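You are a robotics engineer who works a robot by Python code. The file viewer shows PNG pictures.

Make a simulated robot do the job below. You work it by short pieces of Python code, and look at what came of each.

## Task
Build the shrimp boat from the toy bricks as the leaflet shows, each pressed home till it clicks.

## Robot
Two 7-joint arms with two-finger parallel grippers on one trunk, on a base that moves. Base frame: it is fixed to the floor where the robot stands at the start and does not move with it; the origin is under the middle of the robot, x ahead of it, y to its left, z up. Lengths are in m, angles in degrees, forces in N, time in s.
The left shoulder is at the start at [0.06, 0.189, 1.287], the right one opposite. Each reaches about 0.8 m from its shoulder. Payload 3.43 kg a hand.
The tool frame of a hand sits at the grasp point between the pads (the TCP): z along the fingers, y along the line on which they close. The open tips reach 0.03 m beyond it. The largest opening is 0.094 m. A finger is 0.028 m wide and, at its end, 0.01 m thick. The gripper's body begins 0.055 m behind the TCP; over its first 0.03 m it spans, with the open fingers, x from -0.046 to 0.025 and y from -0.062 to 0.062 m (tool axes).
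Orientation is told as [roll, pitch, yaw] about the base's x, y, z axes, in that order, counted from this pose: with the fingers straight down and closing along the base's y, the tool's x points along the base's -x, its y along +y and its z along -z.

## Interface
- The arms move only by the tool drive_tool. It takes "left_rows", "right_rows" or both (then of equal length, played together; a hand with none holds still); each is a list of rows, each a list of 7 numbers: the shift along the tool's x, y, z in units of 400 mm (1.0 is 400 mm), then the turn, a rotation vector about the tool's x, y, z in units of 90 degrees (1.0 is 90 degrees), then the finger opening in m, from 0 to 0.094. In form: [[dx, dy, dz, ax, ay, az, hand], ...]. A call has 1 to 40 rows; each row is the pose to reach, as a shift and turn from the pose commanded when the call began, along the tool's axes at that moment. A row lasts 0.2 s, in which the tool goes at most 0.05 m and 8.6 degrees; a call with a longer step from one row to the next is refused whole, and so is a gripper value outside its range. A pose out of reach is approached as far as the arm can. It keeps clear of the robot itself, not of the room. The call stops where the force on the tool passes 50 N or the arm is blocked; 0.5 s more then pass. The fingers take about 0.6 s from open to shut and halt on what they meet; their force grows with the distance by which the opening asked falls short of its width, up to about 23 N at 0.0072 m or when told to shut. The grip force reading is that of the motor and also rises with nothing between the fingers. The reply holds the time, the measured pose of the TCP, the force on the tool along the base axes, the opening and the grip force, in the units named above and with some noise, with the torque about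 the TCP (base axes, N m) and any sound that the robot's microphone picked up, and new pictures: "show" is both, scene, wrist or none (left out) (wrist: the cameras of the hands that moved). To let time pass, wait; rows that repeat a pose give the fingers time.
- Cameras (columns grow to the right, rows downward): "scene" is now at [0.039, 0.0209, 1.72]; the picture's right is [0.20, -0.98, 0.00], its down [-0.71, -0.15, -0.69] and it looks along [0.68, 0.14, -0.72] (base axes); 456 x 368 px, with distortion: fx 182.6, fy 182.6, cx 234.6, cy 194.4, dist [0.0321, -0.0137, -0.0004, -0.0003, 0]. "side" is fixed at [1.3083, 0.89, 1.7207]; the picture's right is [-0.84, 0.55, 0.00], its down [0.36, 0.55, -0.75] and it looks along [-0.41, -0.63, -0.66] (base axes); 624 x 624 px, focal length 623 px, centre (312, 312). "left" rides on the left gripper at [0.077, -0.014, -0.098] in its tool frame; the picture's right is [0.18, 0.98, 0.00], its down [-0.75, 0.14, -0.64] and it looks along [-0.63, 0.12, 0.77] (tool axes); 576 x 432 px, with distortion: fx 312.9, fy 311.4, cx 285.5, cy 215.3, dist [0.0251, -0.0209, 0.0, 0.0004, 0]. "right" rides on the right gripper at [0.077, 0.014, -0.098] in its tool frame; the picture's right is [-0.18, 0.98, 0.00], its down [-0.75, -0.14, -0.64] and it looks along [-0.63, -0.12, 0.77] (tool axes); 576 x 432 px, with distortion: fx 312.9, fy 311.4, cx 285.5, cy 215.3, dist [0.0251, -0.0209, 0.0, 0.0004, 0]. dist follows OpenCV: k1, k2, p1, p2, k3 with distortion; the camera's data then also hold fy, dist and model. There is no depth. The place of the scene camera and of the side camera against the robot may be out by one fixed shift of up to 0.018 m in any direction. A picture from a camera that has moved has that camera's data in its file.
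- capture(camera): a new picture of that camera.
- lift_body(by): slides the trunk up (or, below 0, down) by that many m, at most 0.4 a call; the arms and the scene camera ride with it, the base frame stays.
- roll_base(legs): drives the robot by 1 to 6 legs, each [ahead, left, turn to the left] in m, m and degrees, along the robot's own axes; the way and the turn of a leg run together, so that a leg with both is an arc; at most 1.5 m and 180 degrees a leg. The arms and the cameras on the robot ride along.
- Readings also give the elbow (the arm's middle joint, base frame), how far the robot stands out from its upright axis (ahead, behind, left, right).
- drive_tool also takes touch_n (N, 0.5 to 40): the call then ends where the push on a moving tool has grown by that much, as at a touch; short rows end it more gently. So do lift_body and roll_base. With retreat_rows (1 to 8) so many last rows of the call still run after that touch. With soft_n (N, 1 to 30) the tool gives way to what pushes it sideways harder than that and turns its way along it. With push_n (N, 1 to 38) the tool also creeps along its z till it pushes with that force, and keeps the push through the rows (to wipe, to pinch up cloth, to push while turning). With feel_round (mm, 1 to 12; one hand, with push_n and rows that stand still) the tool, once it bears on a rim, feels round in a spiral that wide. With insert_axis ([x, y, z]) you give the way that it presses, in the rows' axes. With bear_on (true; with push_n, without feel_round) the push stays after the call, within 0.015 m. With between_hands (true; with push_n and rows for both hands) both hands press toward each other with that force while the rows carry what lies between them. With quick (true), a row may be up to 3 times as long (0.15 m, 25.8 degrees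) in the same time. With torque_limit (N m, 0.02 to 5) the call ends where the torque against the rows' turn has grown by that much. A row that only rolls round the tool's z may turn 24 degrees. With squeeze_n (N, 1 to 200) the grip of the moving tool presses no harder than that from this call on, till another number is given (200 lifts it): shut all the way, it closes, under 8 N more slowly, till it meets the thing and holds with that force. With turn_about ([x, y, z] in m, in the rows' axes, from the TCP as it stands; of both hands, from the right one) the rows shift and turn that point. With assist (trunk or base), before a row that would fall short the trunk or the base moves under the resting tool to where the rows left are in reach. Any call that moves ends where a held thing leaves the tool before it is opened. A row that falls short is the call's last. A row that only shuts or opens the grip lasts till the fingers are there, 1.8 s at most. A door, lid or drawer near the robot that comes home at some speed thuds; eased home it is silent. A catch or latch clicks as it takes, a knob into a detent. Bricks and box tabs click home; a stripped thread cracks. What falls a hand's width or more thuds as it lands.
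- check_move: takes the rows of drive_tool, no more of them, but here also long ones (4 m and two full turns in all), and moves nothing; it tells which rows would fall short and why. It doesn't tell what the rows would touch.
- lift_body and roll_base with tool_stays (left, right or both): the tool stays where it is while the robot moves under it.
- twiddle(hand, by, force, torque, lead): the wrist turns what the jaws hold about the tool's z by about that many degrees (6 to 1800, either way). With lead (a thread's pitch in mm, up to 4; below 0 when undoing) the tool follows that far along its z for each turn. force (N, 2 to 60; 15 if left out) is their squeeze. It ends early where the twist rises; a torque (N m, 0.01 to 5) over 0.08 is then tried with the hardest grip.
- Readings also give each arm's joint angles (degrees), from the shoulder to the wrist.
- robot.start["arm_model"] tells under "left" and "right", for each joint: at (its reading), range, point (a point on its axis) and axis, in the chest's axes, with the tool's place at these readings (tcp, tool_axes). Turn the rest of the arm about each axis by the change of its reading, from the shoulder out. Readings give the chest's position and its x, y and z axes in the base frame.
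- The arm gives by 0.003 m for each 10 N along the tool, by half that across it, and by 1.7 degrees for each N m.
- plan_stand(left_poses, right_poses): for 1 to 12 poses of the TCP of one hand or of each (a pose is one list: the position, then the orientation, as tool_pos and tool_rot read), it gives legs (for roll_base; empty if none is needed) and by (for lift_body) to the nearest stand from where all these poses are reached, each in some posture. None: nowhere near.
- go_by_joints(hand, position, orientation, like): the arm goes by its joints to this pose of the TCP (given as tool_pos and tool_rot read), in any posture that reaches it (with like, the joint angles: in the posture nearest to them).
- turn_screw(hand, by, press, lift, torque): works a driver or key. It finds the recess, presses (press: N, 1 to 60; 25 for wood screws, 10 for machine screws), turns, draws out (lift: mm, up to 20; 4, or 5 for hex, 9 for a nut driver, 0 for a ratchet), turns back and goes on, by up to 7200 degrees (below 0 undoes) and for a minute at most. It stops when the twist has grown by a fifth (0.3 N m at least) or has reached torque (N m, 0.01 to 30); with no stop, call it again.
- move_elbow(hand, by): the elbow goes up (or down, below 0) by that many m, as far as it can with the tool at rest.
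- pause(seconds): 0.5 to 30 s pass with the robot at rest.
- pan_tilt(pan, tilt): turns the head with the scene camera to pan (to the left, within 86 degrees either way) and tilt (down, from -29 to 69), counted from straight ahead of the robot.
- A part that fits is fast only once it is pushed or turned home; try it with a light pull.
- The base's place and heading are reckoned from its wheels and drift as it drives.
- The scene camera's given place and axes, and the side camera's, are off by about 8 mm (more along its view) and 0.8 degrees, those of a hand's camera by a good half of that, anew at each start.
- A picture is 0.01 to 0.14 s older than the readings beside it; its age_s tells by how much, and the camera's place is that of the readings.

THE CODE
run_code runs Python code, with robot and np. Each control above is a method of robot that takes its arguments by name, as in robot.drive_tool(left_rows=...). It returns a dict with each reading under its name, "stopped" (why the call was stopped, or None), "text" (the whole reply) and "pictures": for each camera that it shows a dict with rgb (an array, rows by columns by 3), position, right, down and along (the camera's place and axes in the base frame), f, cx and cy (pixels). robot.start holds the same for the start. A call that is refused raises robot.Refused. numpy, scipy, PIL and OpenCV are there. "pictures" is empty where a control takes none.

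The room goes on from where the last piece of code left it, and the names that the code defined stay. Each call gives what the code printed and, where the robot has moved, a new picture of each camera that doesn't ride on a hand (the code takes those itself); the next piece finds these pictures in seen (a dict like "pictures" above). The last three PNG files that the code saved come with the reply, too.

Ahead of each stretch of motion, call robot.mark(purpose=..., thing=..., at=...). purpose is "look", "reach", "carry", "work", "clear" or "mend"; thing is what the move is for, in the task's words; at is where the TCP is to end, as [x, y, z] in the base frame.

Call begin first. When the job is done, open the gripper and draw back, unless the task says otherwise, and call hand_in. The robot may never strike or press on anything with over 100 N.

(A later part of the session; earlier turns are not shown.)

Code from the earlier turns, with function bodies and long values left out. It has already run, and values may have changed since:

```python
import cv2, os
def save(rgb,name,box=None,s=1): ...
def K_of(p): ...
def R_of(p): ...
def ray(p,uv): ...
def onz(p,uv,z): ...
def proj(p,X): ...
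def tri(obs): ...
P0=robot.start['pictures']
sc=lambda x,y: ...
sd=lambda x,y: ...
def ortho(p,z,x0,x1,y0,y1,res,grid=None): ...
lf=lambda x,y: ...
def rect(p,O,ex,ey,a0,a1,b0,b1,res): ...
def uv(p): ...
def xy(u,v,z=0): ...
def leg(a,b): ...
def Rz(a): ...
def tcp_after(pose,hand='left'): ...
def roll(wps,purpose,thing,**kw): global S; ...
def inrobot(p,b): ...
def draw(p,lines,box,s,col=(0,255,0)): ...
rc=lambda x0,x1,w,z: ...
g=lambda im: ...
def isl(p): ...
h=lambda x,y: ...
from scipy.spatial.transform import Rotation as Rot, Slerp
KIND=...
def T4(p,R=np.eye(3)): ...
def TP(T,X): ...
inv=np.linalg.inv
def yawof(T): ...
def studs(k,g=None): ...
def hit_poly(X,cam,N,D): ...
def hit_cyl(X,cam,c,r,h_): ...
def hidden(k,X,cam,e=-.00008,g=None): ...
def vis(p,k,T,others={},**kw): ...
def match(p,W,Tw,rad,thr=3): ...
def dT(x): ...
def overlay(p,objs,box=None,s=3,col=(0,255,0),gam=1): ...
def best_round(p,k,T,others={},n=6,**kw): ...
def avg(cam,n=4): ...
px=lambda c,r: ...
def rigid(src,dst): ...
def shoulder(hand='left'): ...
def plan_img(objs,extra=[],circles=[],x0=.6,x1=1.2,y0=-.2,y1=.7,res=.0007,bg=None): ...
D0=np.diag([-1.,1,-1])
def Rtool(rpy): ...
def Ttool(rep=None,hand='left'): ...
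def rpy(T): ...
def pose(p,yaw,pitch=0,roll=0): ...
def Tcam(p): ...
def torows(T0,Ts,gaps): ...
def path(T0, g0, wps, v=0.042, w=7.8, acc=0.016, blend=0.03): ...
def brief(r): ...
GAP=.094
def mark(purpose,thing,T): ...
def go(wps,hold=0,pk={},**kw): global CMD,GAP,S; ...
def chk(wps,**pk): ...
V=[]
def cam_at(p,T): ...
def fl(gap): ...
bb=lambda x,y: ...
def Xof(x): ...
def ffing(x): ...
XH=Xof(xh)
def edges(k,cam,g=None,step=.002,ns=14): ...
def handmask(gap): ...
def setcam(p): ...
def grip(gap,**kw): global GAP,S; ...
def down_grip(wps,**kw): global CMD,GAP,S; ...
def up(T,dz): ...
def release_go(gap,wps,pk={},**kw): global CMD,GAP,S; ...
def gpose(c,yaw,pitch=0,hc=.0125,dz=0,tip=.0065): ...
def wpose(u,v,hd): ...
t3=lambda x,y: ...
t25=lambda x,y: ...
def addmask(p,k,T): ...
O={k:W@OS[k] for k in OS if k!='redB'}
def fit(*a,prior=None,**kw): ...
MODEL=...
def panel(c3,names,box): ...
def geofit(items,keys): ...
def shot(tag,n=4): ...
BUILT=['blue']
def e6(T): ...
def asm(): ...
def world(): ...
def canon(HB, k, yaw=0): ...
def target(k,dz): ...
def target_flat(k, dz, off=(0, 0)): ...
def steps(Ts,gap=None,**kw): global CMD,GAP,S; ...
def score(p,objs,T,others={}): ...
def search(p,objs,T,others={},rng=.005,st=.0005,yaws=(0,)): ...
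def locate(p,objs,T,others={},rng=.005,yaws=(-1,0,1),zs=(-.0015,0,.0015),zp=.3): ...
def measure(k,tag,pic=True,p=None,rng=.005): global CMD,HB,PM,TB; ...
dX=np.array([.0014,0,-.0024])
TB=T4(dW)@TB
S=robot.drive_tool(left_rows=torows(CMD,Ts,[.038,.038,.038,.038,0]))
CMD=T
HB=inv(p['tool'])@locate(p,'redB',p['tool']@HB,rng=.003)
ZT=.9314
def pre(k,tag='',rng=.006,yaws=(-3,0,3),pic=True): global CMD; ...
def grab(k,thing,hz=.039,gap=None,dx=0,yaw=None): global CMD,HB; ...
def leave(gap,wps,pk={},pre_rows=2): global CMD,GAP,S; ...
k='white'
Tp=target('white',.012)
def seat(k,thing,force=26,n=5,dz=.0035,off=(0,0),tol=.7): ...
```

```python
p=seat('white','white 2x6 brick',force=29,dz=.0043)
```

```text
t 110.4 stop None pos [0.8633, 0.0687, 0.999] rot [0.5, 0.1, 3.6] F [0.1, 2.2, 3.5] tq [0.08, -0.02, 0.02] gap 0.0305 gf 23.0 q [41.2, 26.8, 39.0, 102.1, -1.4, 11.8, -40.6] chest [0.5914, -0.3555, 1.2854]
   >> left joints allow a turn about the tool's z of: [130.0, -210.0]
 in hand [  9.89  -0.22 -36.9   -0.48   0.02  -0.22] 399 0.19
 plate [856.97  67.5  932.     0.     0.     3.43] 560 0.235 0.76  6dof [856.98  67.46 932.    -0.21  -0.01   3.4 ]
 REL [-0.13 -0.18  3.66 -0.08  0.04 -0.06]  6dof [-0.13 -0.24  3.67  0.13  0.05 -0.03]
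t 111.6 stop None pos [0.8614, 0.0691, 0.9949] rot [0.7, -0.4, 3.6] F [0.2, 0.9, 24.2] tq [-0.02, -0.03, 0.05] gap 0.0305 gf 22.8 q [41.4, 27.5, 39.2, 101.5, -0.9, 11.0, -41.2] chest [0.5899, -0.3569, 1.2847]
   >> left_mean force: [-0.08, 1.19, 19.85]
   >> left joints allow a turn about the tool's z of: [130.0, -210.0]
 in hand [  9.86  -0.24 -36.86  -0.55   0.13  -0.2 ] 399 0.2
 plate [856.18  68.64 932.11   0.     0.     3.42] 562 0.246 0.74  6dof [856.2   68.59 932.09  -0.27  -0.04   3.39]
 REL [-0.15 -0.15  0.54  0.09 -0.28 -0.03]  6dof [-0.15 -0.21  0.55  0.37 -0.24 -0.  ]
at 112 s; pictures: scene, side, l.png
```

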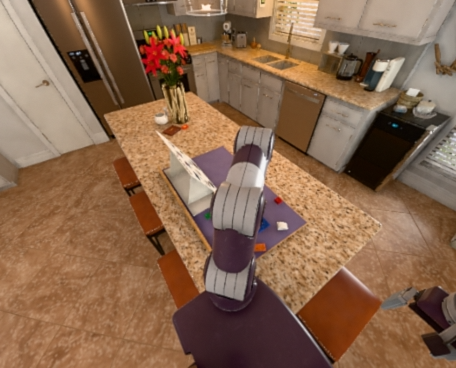

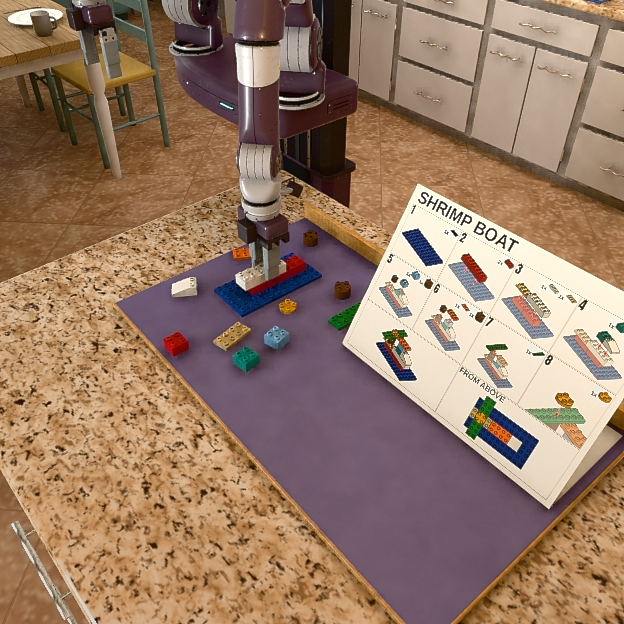

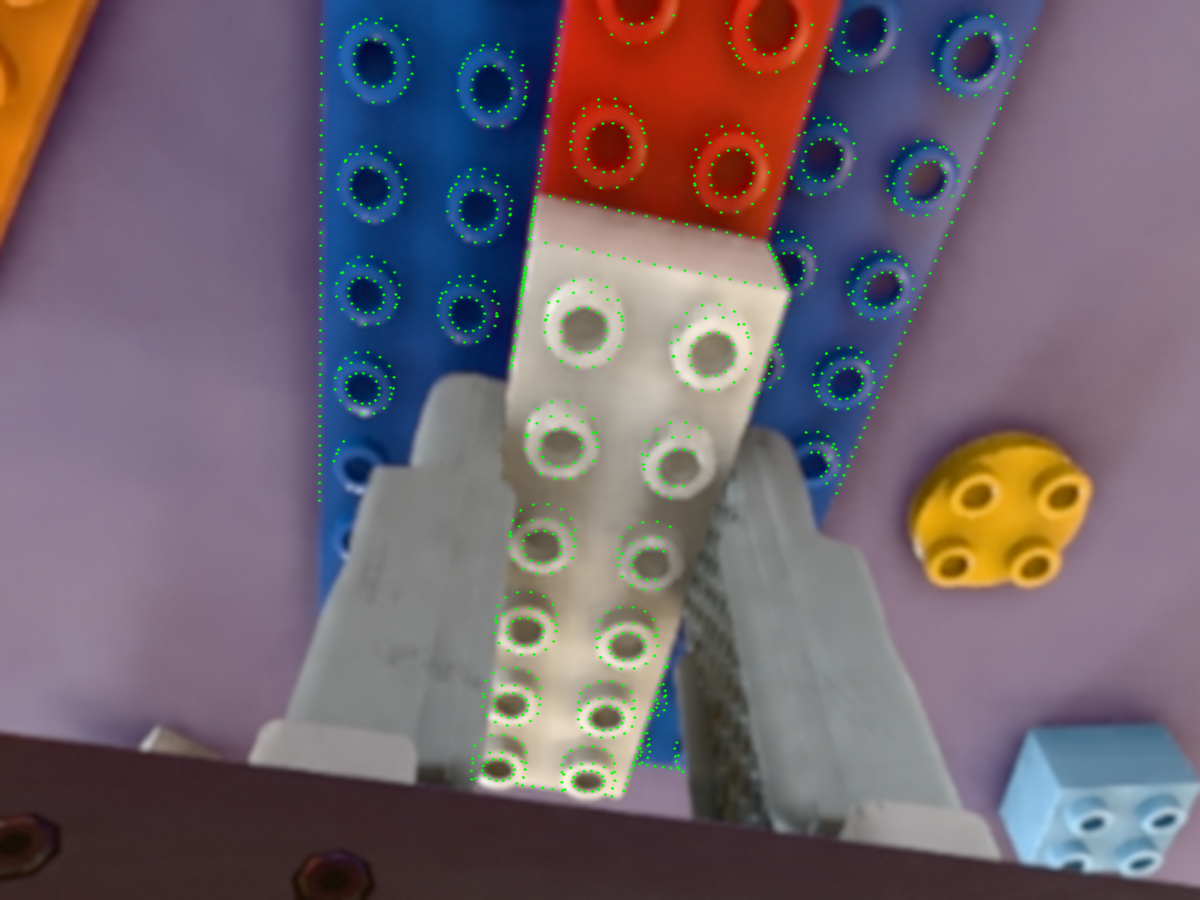

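```python
steps([CMD]*4,push_n=34);p=measure('white','white pressed2',rng=.004)
```

```text
t 112.6 stop None pos [0.8603, 0.0687, 0.9928] rot [0.7, -0.4, 3.6] F [1.1, 0.5, 30.0] tq [-0.06, 0.02, -0.01] gap 0.0306 gf 23.0 q [41.4, 28.0, 39.3, 101.2, -1.0, 10.9, -41.2] chest [0.5894, -0.3574, 1.2847]
   >> left_mean force: [-0.66, 1.3, 29.32]
   >> left joints allow a turn about the tool's z of: [130.0, -210.0]
   >> heard: click
 in hand [  9.79  -0.23 -35.48  -0.62   0.45  -0.14] 391 0.205
 plate [856.06  69.15 931.46   0.     0.     3.49] 567 0.239 0.74  6dof [856.08  69.12 931.5   -0.26  -0.08   3.47]
 REL [-0.13 -0.09  0.14  0.08  0.02  0.  ]  6dof [-0.11 -0.17  0.07  0.35  0.1   0.03]
at 113 s; pictures: scene, side, l.png
```

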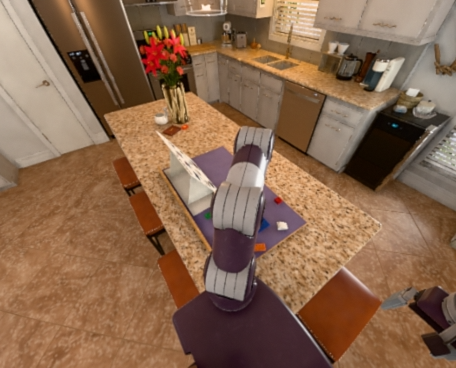

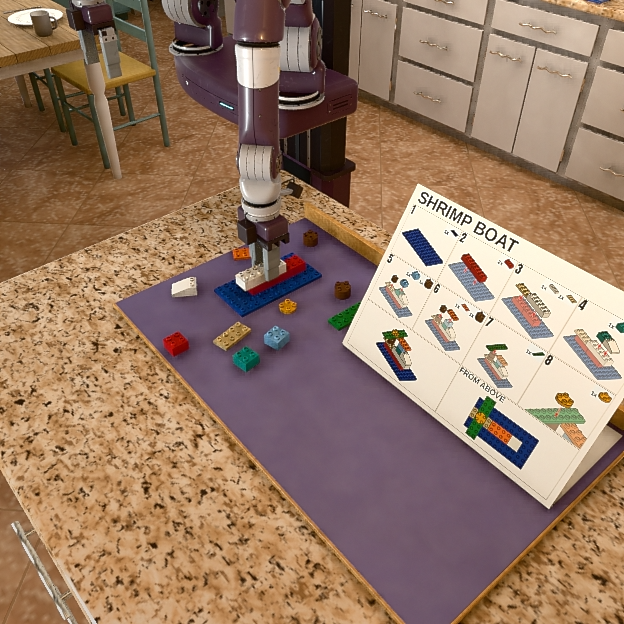

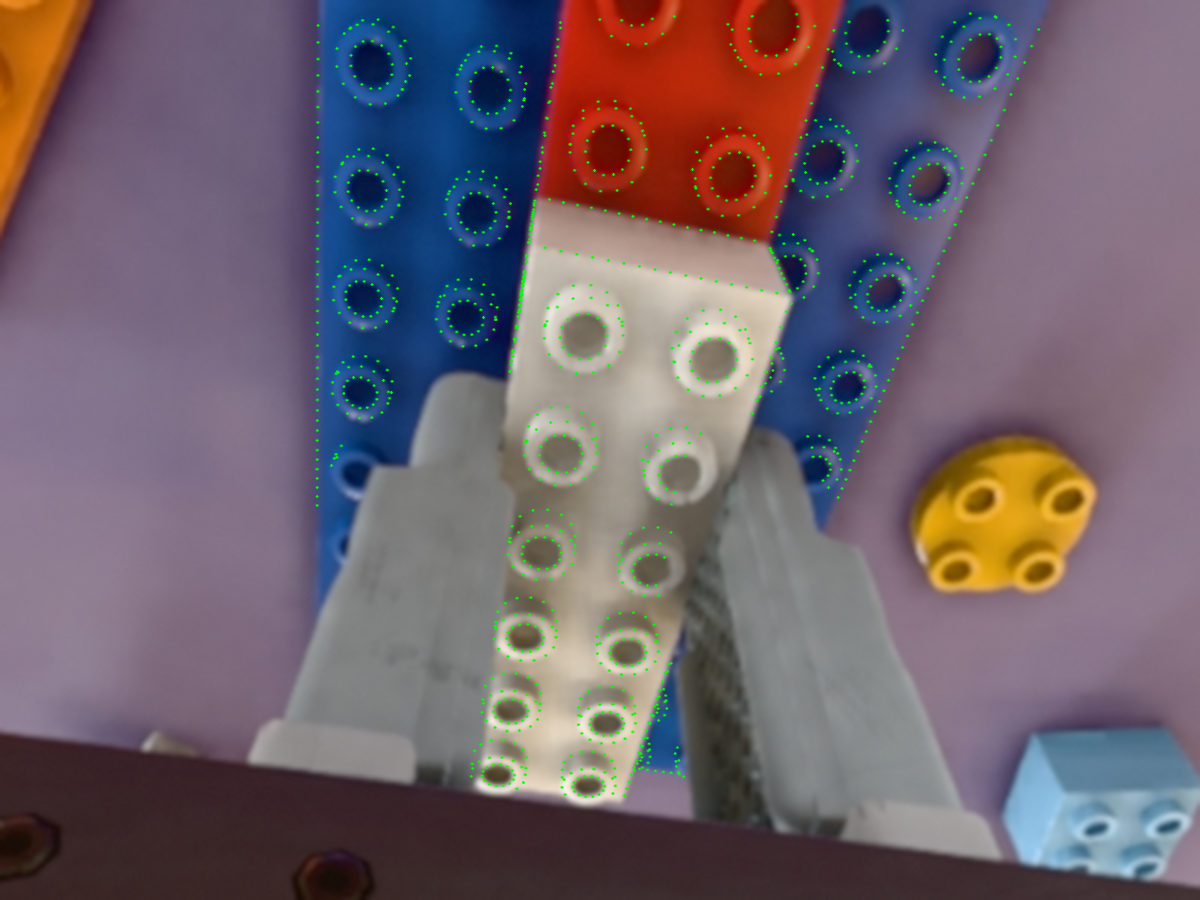

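```python
BUILT.append('white')
k='tan';Tp=pose([*TP(O[k],[.007,0,0])[:2],ZT+.056],yawof(O[k]))
mark('reach','tan 2x4 plate',Tp)
leave(.044,[(up(CMD,.045),.044),(up(Tp,.05),.046),(Tp,.046)])
p=pre(k)
```

```text
t 115.1 stop None pos [0.996, 0.1599, 0.9865] rot [-0.3, 0.9, 16.4] F [-0.1, -0.1, -0.5] tq [0.03, -0.01, -0.03] gap 0.0448 gf 0.1 q [37.3, 54.4, 21.1, 66.5, -0.1, 38.9, -25.2] chest [0.591, -0.3539, 1.2862]
   >> left joints allow a turn about the tool's z of: [140.0, -190.0]
   err mm [-1.   0.  -0.9]
  tan [989.24 158.5  931.69   0.     0.    16.23] {'n': 369, 'mad': 0.153, 'x': array([-0.03,  0.11,  0.29,  0.  ,  0.  , -0.07]), 'score': np.float64(0.87)} in tool [ -6.78   1.55 -55.04   0.39  -0.89  -0.16]
at 115 s; pictures: scene, side, l.png
```

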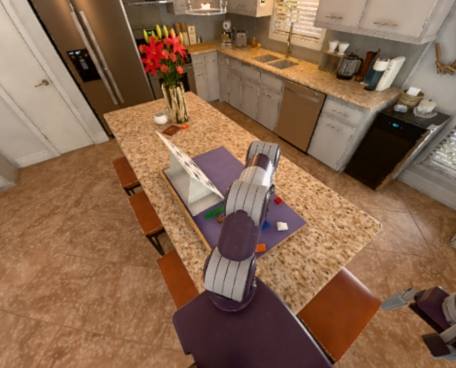

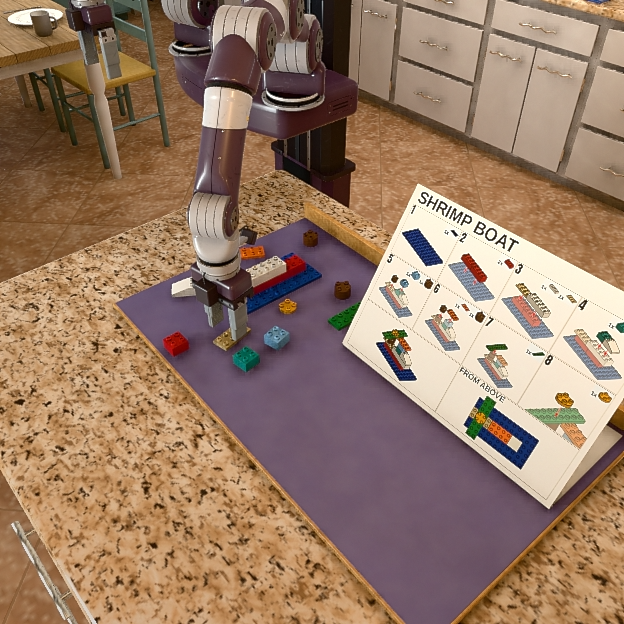

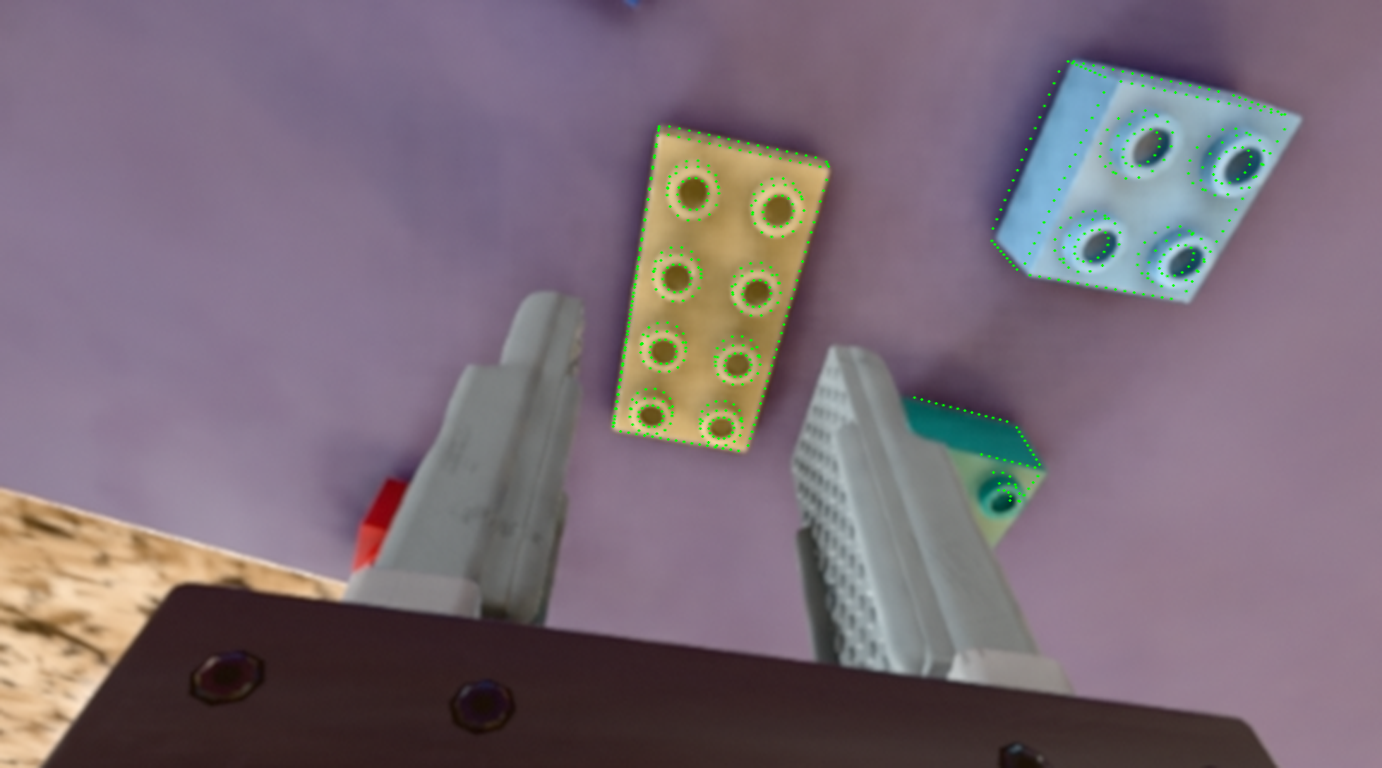

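```python
p=grab('tan','tan 2x4 plate',hz=.0305,dx=.007)
def target(k,dz,off=(0,0)): return TB@MODEL[k]@T4([off[0],off[1],dz])@inv(HB)
Tp=target('tan',.011,(-.007,0))
mark('carry','tan 2x4 plate',Tp)
go([(up(CMD,.07),0),(T4([-.005,0,.036])@Tp,0),(Tp,0)],pk=dict(acc=.012))
p=measure('tan','tan hover')
```

```text
t 116.5 stop None pos [0.9952, 0.1611, 0.9637] rot [0.0, -0.2, 16.1] F [-0.2, 0.5, -0.4] tq [0.01, 0.0, -0.03] gap 0.031 gf 22.6 q [37.6, 56.7, 22.1, 65.4, 0.1, 35.4, -25.9] chest [0.5909, -0.354, 1.2862]
   >> left_mean force: [-0.35, 0.0, 0.03]
   >> left joints allow a turn about the tool's z of: [140.0, -190.0]
   err mm [-0.8  0.6  1.5]
  held [ -6.21  -0.17 -30.98  -0.02   0.15  -0.08] {'n': 291, 'mad': 0.216, 'x': array([-0.18, -0.15,  0.8 ,  0.  ,  0.  , -0.25]), 'score': np.float64(0.83)}
t 119.2 stop None pos [0.7889, 0.0638, 0.9972] rot [0.3, -0.2, 3.3] F [-0.2, -0.2, 0.8] tq [0.01, 0.0, 0.01] gap 0.031 gf 23.4 q [51.6, 20.5, 44.7, 110.3, -0.2, 4.1, -52.3] chest [0.592, -0.3546, 1.2849]
   >> left joints allow a turn about the tool's z of: [280.0, -360.0]
   rows 12 err mm [-2.4 -1.6 -1.9]
 in hand [ -6.22   0.02 -30.88   0.84   0.06  -0.03] 283 0.184
 plate [857.07  68.41 931.86   0.     0.     3.43] 392 0.232 0.74  6dof [857.17  68.39 932.18  -0.04  -0.33   3.41]
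 REL [-9.79 -1.45  8.59  1.09 -0.13 -0.01]  6dof [-9.69 -1.46  8.69  1.13  0.19  0.  ]
at 119 s; pictures: scene, side, h.png, l.png
```

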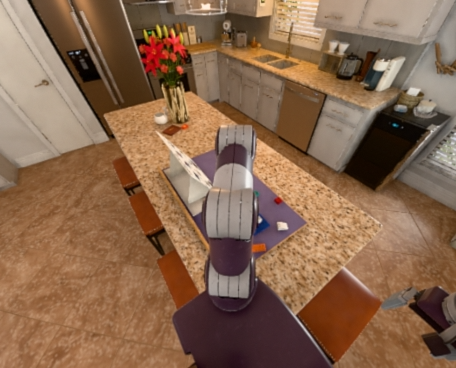

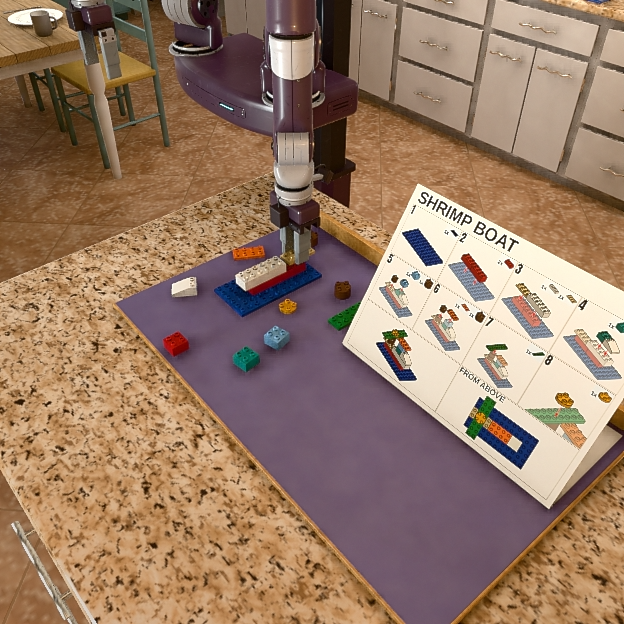

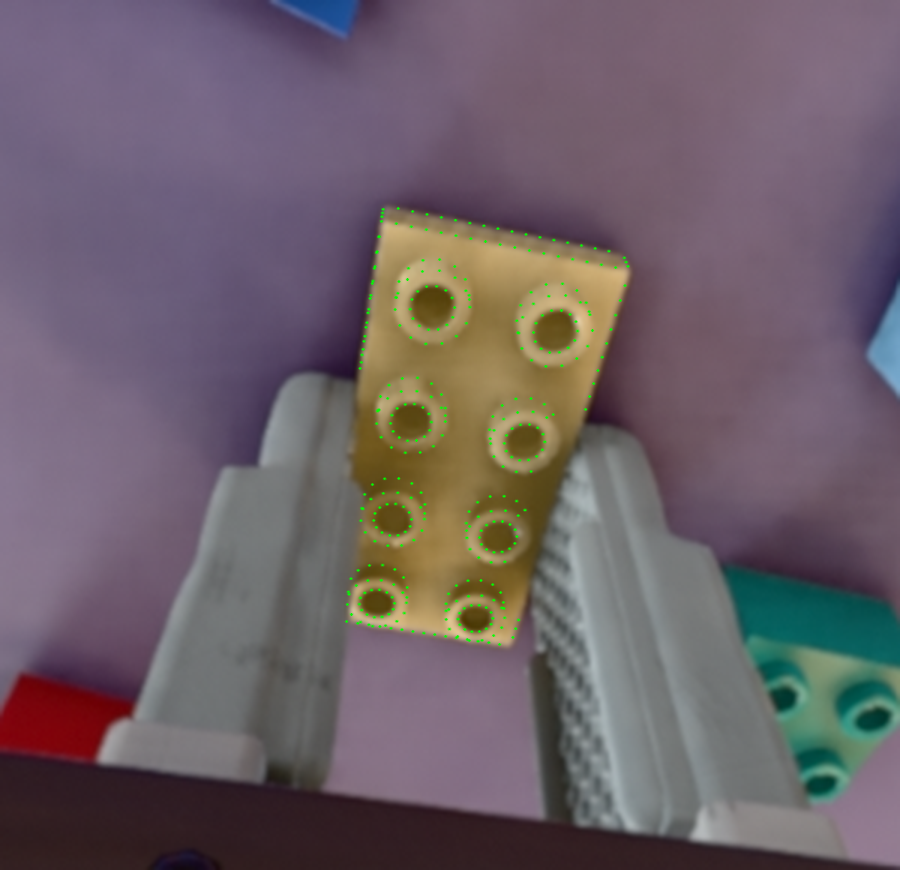

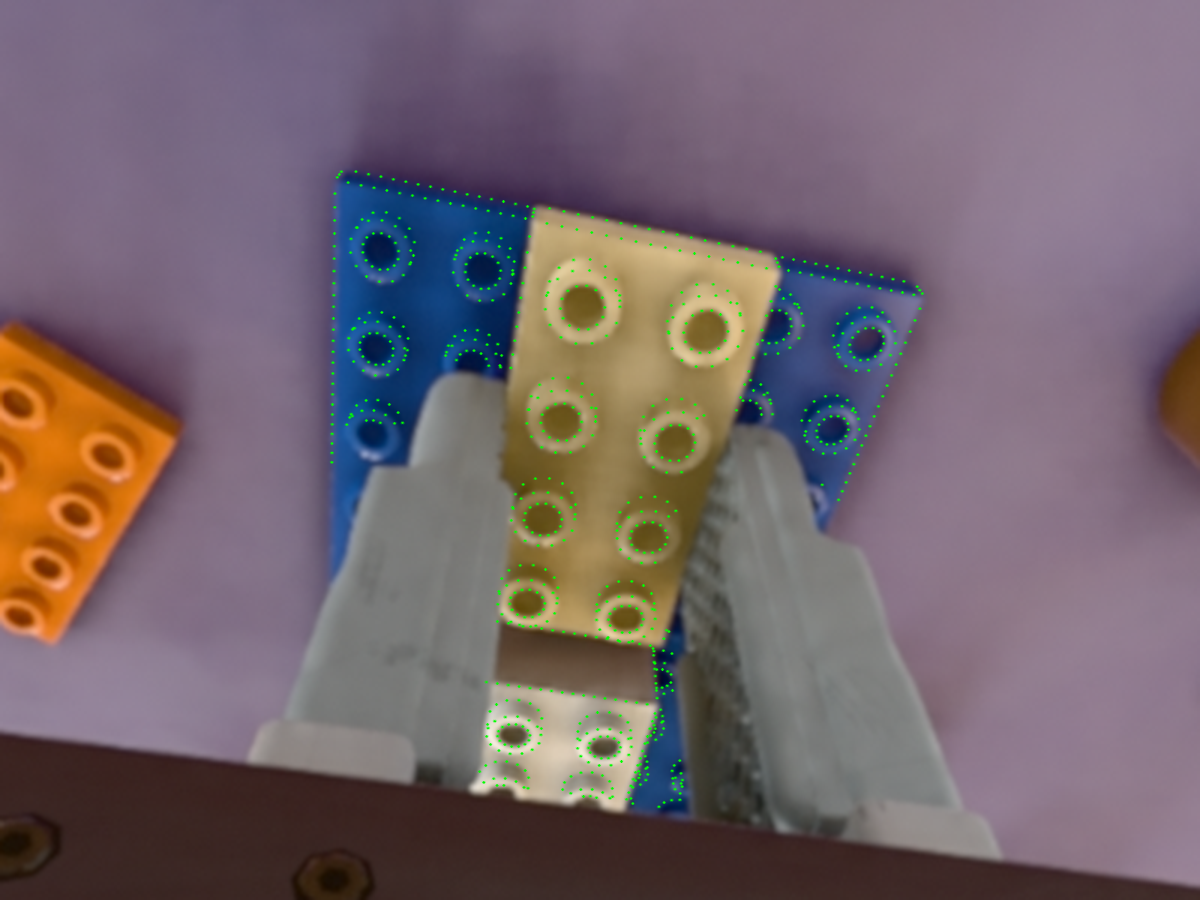

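```python
k='tan'
Ts=[target_flat(k,.0073,(-.003,0)),target_flat(k,.0062,(-.0003,0))]
mark('carry','tan 2x4 plate',Ts[-1]);steps(Ts)
p=measure(k,'tan low',pic=False)
def seat(k,thing,force=26,n=5,dz=.004,off=(0,0),tol=.7):
    r=V[-1]['rel'];z0=r[2]/1000
    mark('work',thing,target_flat(k,0))
    if not(z0<.0052 and abs(r[0])<tol and abs(r[1])<tol and abs(r[5])<1.5):
        Ts=([target_flat(k,.008,off)] if z0>.0095 else [])+[target_flat(k,.0055,off),target_flat(k,dz,off)];steps(Ts)
        p=measure(k,k+' seat',pic=False,rng=.003);r=p['rel']
    if abs(r[0])<tol and abs(r[1])<tol and abs(r[5])<1.5:
        steps([CMD]*n,push_n=force);p=measure(k,k+' pressed',rng=.004)
    else:
        print('NOT PRESSED');measure(k,'',p=p)
    return p
if max(abs(p['rel'][:2]))<2.5: p=seat(k,'tan 2x4 plate',force=24)
```

```text
t 120.2 stop None pos [0.7978, 0.0658, 0.995] rot [0.3, -0.2, 3.3] F [-0.7, 0.1, -0.1] tq [0.01, 0.01, -0.01] gap 0.031 gf 23.4 q [50.2, 21.7, 44.2, 108.8, -0.2, 4.9, -51.0] chest [0.5915, -0.3549, 1.2849]
   >> left joints allow a turn about the tool's z of: [120.0, -360.0]
 in hand [ -6.25   0.05 -30.93   0.85   0.15  -0.02] 284 0.167
 plate [856.26  68.42 931.32   0.     0.     3.36] 535 0.267 0.68  6dof [856.36  68.48 931.67   0.08  -0.36   3.4 ]
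 REL [-0.45  0.37  6.4   1.17 -0.06 -0.03]  6dof [-0.35  0.41  6.46  1.09  0.3  -0.07]
t 121.1 stop None pos [0.7991, 0.0651, 0.9919] rot [0.3, -0.2, 3.5] F [-1.0, -0.6, 0.5] tq [0.0, 0.01, -0.01] gap 0.031 gf 22.8 q [50.0, 22.0, 44.3, 108.6, -0.3, 4.8, -50.7] chest [0.5917, -0.3548, 1.2849]
   >> left joints allow a turn about the tool's z of: [280.0, -360.0]
 in hand [ -6.26   0.04 -30.9    0.85   0.23  -0.03] 284 0.167
 plate [856.98  68.64 930.74   0.     0.     3.57] 537 0.255 0.69  6dof [857.08  68.63 931.13   0.02  -0.38   3.56]
 REL [ 0.17  0.17  5.06  1.11  0.02 -0.12]  6dof [ 0.27  0.19  5.1   1.09  0.4  -0.11]
t 122.4 stop None pos [0.7988, 0.0655, 0.9885] rot [0.3, -0.2, 3.5] F [0.3, 0.2, 22.8] tq [-0.16, 0.12, 0.03] gap 0.031 gf 23.0 q [50.0, 23.1, 44.5, 107.6, -0.8, 4.4, -50.1] chest [0.589, -0.356, 1.2863]
   >> left_mean force: [-0.47, 0.21, 15.68]
   >> left joints allow a turn about the tool's z of: [280.0, -360.0]
   >> heard: click
 in hand [ -6.22   0.04 -30.92   0.39   0.19  -0.08] 281 0.187
 plate [858.17  68.69 932.19   0.     0.     3.46] 488 0.235 0.72  6dof [858.28  68.68 932.62  -0.03  -0.42   3.45]
 REL [-0.16  0.08  0.31  0.72 -0.04 -0.01]  6dof [-0.09  0.07  0.35  0.75  0.39 -0.  ]
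at 122 s; pictures: scene, side, l.png
```

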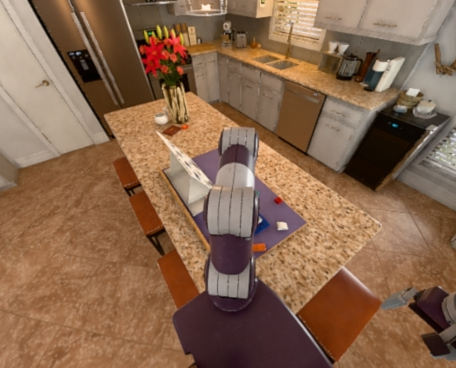

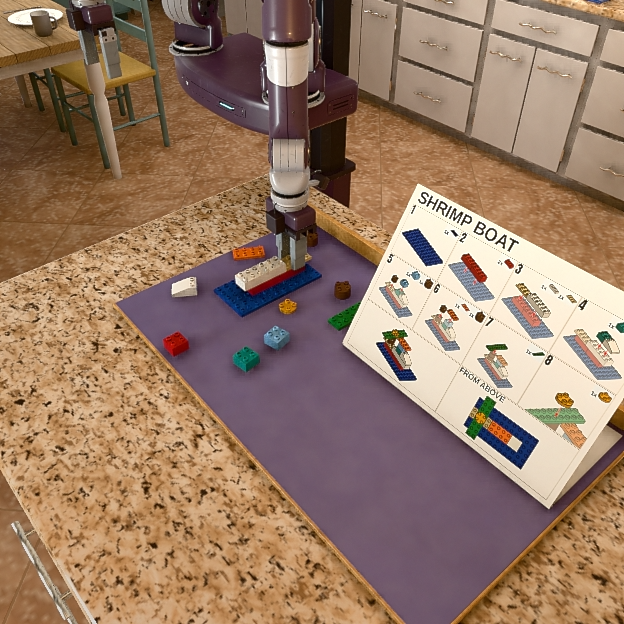

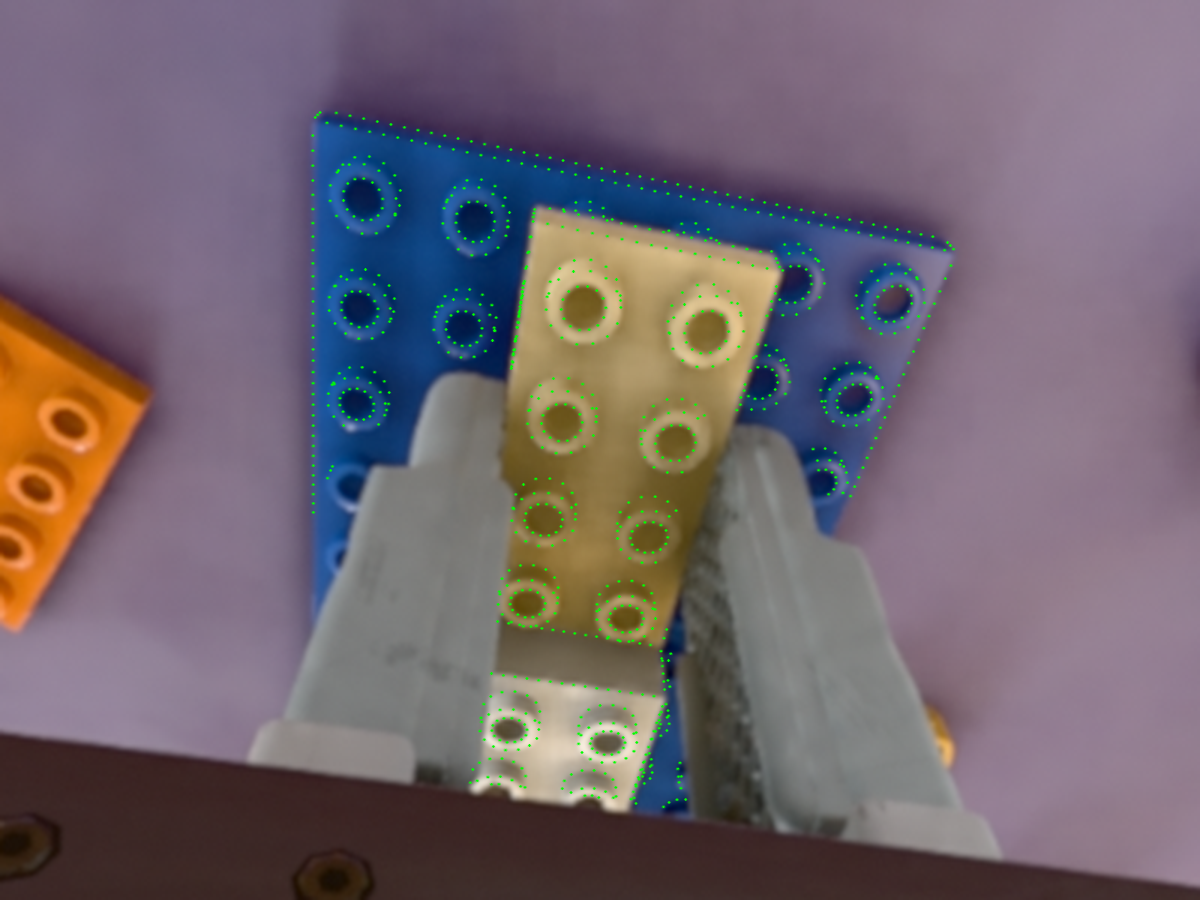

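```python
BUILT.append('tan')
k='teal';Tp=pose([*O[k][:2,3],ZT+.066],yawof(O[k]))
mark('reach','teal 2x2 brick',Tp)
leave(.044,[(up(CMD,.048),.044),(up(Tp,.03),.046),(Tp,.046)])
p=pre(k,pic=False);assert fit.info['score']>.6
p=grab(k,'teal 2x2 brick',hz=.035)
Tp=target(k,.011)
mark('carry','teal 2x2 brick',Tp)
go([(up(CMD,.065),0),(up(Tp,.02),0),(Tp,0)],pk=dict(acc=.012))
p=measure(k,k+' hover')
```

```text
t 125.5 stop None pos [0.9986, 0.2265, 0.9987] rot [-0.1, 0.1, 11.4] F [-0.1, 0.3, 0.1] tq [-0.04, -0.02, 0.03] gap 0.0468 gf 0.0 q [42.7, 63.5, 14.2, 53.4, 0.1, 49.1, -35.7] chest [0.5917, -0.3542, 1.2844]
   >> left joints allow a turn about the tool's z of: [130.0, -200.0]
   err mm [-3.5 -0.3  1.3]
  teal [1003.07  226.34  930.93    0.      0.     11.79] {'n': 190, 'mad': 0.18, 'x': array([-0.06,  0.04, -0.47,  0.  ,  0.  ,  0.25]), 'score': np.float64(0.71)} in tool [  2.97  -0.45 -67.99   0.19  -0.09   0.44]
t 127.2 stop None pos [1.0046, 0.226, 0.9636] rot [-0.1, 0.1, 11.9] F [-0.1, -0.2, -0.1] tq [0.02, -0.02, 0.02] gap 0.0309 gf 23.3 q [42.2, 69.6, 13.3, 49.0, 0.1, 48.0, -34.8] chest [0.5917, -0.3542, 1.2844]
   >> left_mean force: [-0.14, 0.04, 0.05]
   >> left joints allow a turn about the tool's z of: [130.0, -200.0]
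   err mm [ 1.5 -0.3 -2.3]
  held [ -2.76   0.05 -32.3    0.02  -0.07   0.25] {'n': 122, 'mad': 0.205, 'x': array([-0.42, -0.05,  0.67,  0.  ,  0.  ,  0.4 ]), 'score': np.float64(0.63)}
t 129.9 stop None pos [0.8606, 0.0672, 1.0227] rot [-0.1, 0.0, 3.4] F [0.4, -0.1, -0.1] tq [0.01, -0.03, -0.04] gap 0.0309 gf 22.7 q [41.5, 21.8, 39.3, 103.3, 0.2, 15.6, -42.7] chest [0.5913, -0.3547, 1.2844]
   >> left joints allow a turn about the tool's z of: [130.0, -210.0]
   rows 11 err mm [-0.4 -1.6  2.4]
 in hand [ -2.49   0.17 -32.65   0.05  -0.18   0.22] 129 0.231
 plate [857.74  67.73 932.86   0.     0.     3.46] 916 0.239 0.78  6dof [857.85  67.75 932.83   0.01  -0.21   3.44]
 REL [ 0.81 -0.56 12.47 -0.07 -0.15  0.24]  6dof [ 0.91 -0.56 12.5  -0.08  0.06  0.25]
at 130 s; pictures: scene, side, h.png, l.png
```

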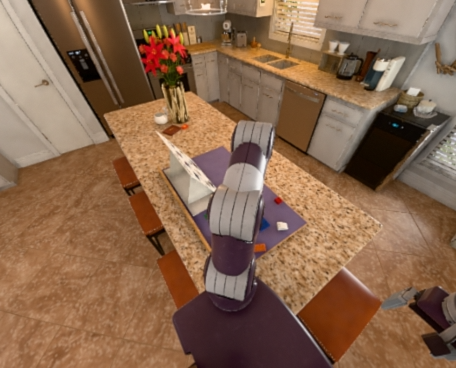

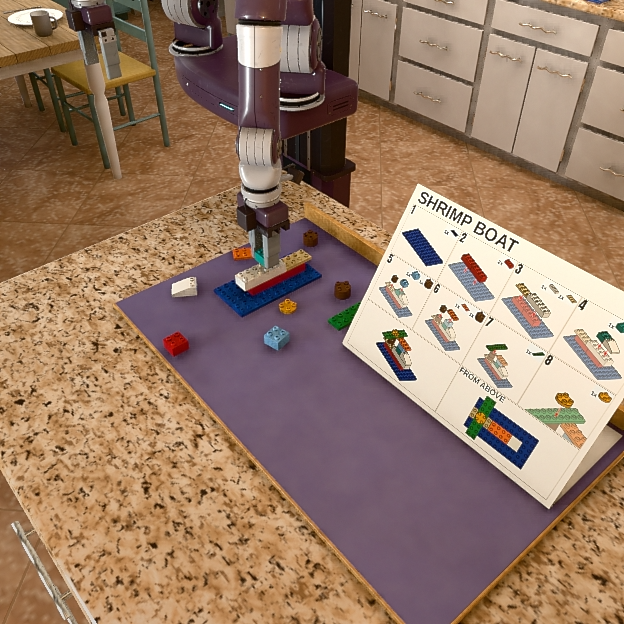

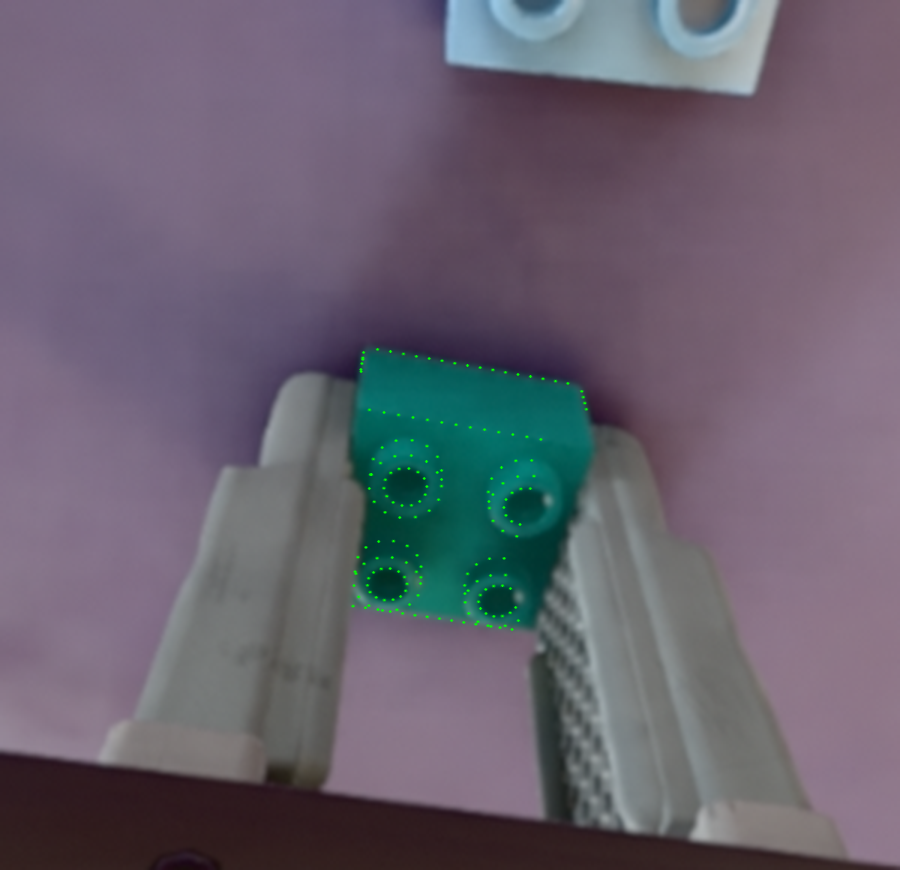

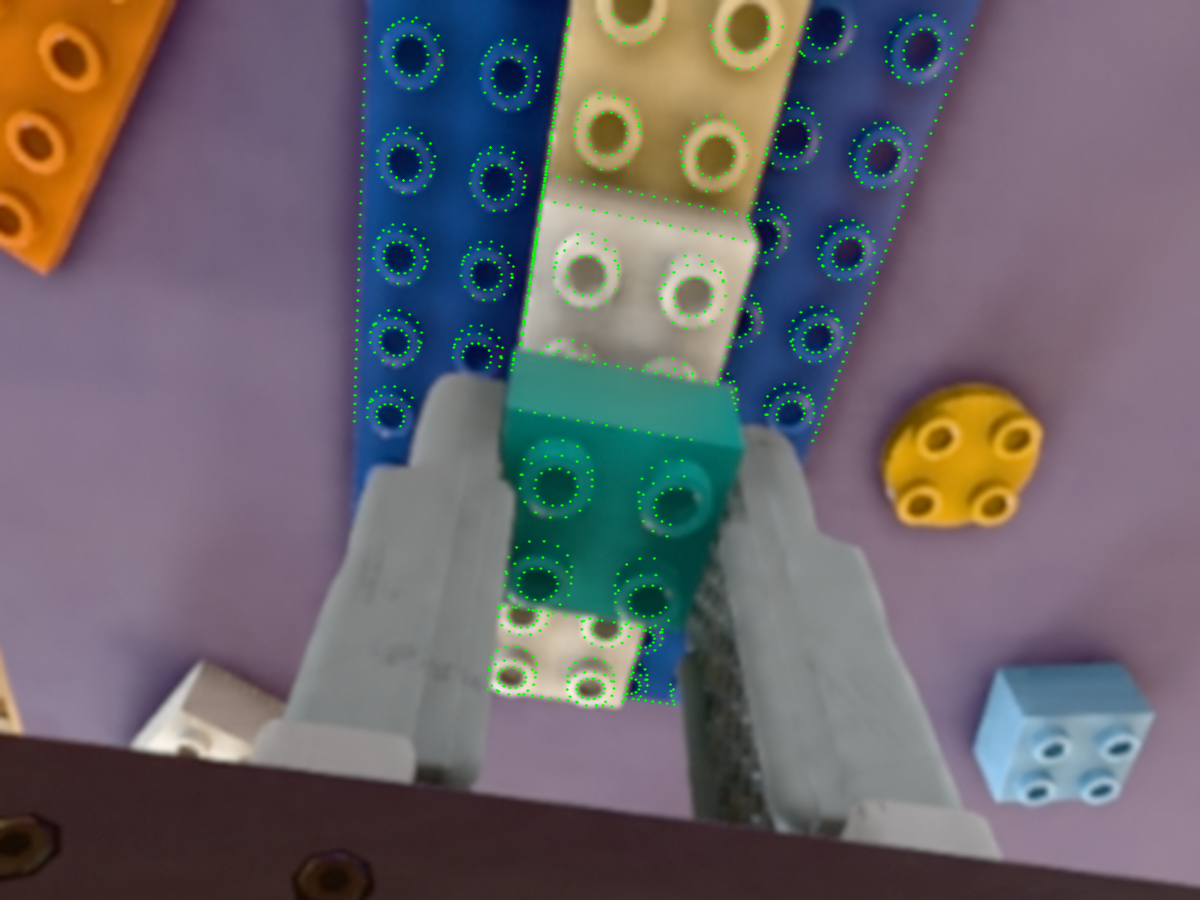

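```python
XM=XH.copy();XM[:3,3]-=dX
def handmask(gap):
    m=np.zeros((432,576),np.uint8);c=cam_at(P0['left'],XM)
    cv2.fillPoly(m,[np.array([(72,242),(521,299),(576,385),(576,432),(0,432),(0,365),(20,355),(6,334)],np.int32)],1)
    for s in(-1,1):
        for (w,y0,y1,z0,z1) in [(.014,.001,.011,.005,.03),(.0145,.001,.0145,-.05,.008),(.0145,.001,.0165,-.05,-.015),(.016,.003,.02,-.06,-.034)]:
            B=np.array([[a,s*(gap/2+b),z] for a in(-w,w) for b in(y0,y1) for z in(z0,z1)])
            cv2.fillConvexPoly(m,cv2.convexHull(proj(c,B).round().astype(np.int32)),1)
    return cv2.dilate(m,np.ones((7,7),np.uint8))>0
p=seat('teal','teal 2x2 brick',force=19,dz=.0045)
```

```text
t 130.7 stop None pos [0.8571, 0.0683, 1.0131] rot [0.0, 0.0, 3.1] F [-0.2, 0.2, 0.5] tq [0.02, -0.06, 0.03] gap 0.0309 gf 22.5 q [41.8, 23.2, 39.9, 102.5, 0.1, 14.2, -43.1] chest [0.5914, -0.354, 1.2859]
   >> left joints allow a turn about the tool's z of: [130.0, -210.0]
 in hand [ -2.11   0.62 -33.49   0.78  -0.01   0.27] 132 0.214
 plate [856.42  67.25 931.76   0.     0.     3.5 ] 903 0.228 0.76  6dof [856.48  67.24 931.72  -0.03  -0.1    3.49]
 REL [ 0.16  0.94  3.02  0.81 -0.03 -0.1 ]  6dof [ 0.18  0.92  3.05  0.84  0.07 -0.09]
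NOT PRESSED
 in hand [ -2.06   0.63 -33.54   0.81  -0.05   0.3 ] 133 0.211
 plate [856.41  67.25 931.76   0.     0.     3.5 ] 901 0.232 0.76  6dof [856.48  67.24 931.73  -0.02  -0.11   3.49]
 REL [ 0.21  0.95  2.97  0.84 -0.07 -0.06]  6dof [ 0.23  0.94  3.01  0.87  0.04 -0.05]
at 131 s; pictures: scene, side, l.png
```

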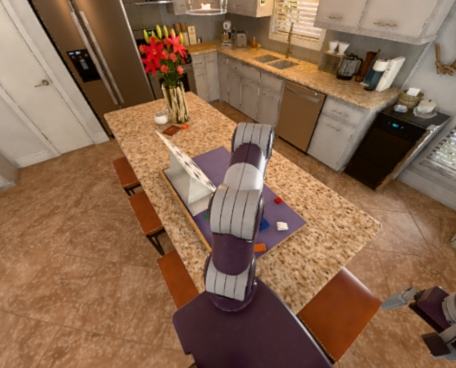

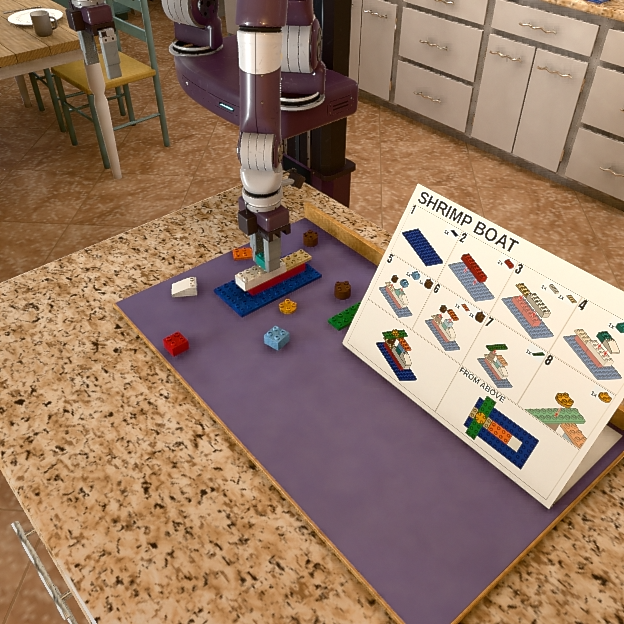

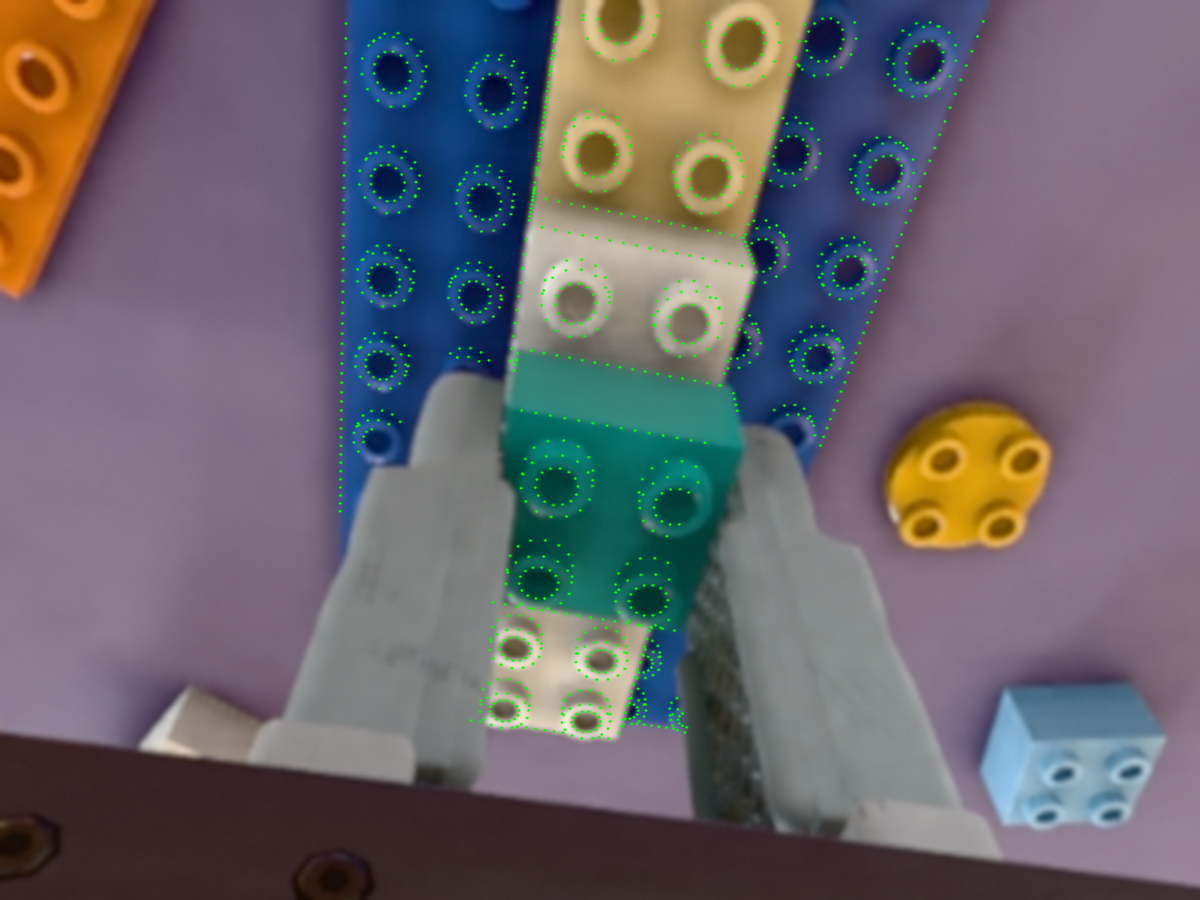

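```python
DD=T4([0,0,0],D0)
def nominal(HB,k):
    e=e6(DD@HB);yaw=e[5] if KIND[k][3]=='round' else round(e[5]/90)*90-.1
    return DD@T4([e[0]/1000,-.00005,e[2]/1000],Rot.from_euler('xyz',[0,e[4] if abs(yaw)<45 else 0,yaw],degrees=True).as_matrix())
def measure(k,tag,pic=True,p=None,rng=.005):
    global HB,TB,CMD,PM
    p=p or shot(tag);Tt=p['tool'];CMD=Tt.copy()
    Th=fit(p,k,Tt@nominal(HB0,k),dof=range(6),rads=(3,2,1.5,1.2),prior=np.array([.5,3,1.5,6,2,1 if KIND[k][3]=='round' else 3]));i1=fit.info;HB=inv(Tt)@Th
    pm=addmask(p,k,Th)
    T=locate(pm,asm(),TB,rng=rng);i2=fit.info
    T6=fit(pm,asm(),T,dof=range(6),rads=(1.5,1.2));TB=T;PM=pm;p['TB']=T;p['TB6']=T6;p['HB']=HB;p['held']=k;p['built']=list(BUILT)
    print(' in hand',e6(DD@HB),i1['n'],i1['mad']);print(' plate',e6(T),i2['n'],i2['mad'],i2['score'],' 6dof',e6(T6))
    p['rel']=e6(inv(T@MODEL[k])@Th);print(' REL',p['rel'],' 6dof',e6(inv(T6@MODEL[k])@Th))
    if pic: save(overlay(p,{**{j:TB@MODEL[j] for j in BUILT},k:Th},(90,0,490,300),3,gam=.75),'l.png')
    return p
_grab0=grab
def grab(*a,**kw):
    global HB0
    p=_grab0(*a,**kw);HB0=HB.copy();return p
HB0=DD@T4([-.00276,0,-.0323]);p=measure('teal','',p=V[-1],pic=False)
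p=seat('teal','teal 2x2 brick',force=19,dz=.0045)
```

```text
in hand [ -2.24   0.31 -33.29   0.03   0.05  -0.11] 134 0.248
 plate [856.42  67.25 931.76   0.     0.     3.5 ] 900 0.233 0.76  6dof [856.48  67.24 931.73  -0.02  -0.11   3.5 ]
 REL [ 0.02  0.63  3.22  0.06  0.03 -0.47]  6dof [ 0.05  0.62  3.26  0.08  0.14 -0.46]
t 131.9 stop None pos [0.8586, 0.068, 1.0096] rot [0.1, -0.1, 3.1] F [0.3, -1.9, 17.8] tq [-0.11, 0.09, 0.05] gap 0.0309 gf 23.2 q [41.9, 24.3, 40.1, 101.6, 0.1, 13.7, -43.1] chest [0.5907, -0.3566, 1.2854]
   >> left_mean force: [0.77, -0.68, 11.23]
   >> left joints allow a turn about the tool's z of: [130.0, -210.0]
   >> heard: click
 in hand [ -2.39   0.22 -33.25   0.     0.39  -0.06] 134 0.234
 plate [856.78  67.9  931.61   0.     0.     3.41] 904 0.231 0.76  6dof [856.87  67.86 931.56  -0.1   -0.14   3.39]
 REL [ 0.66  0.31 -1.41  0.1   0.3  -0.26]  6dof [ 0.68  0.27 -1.36  0.2   0.44 -0.24]
at 132 s; pictures: scene, side, l.png
```

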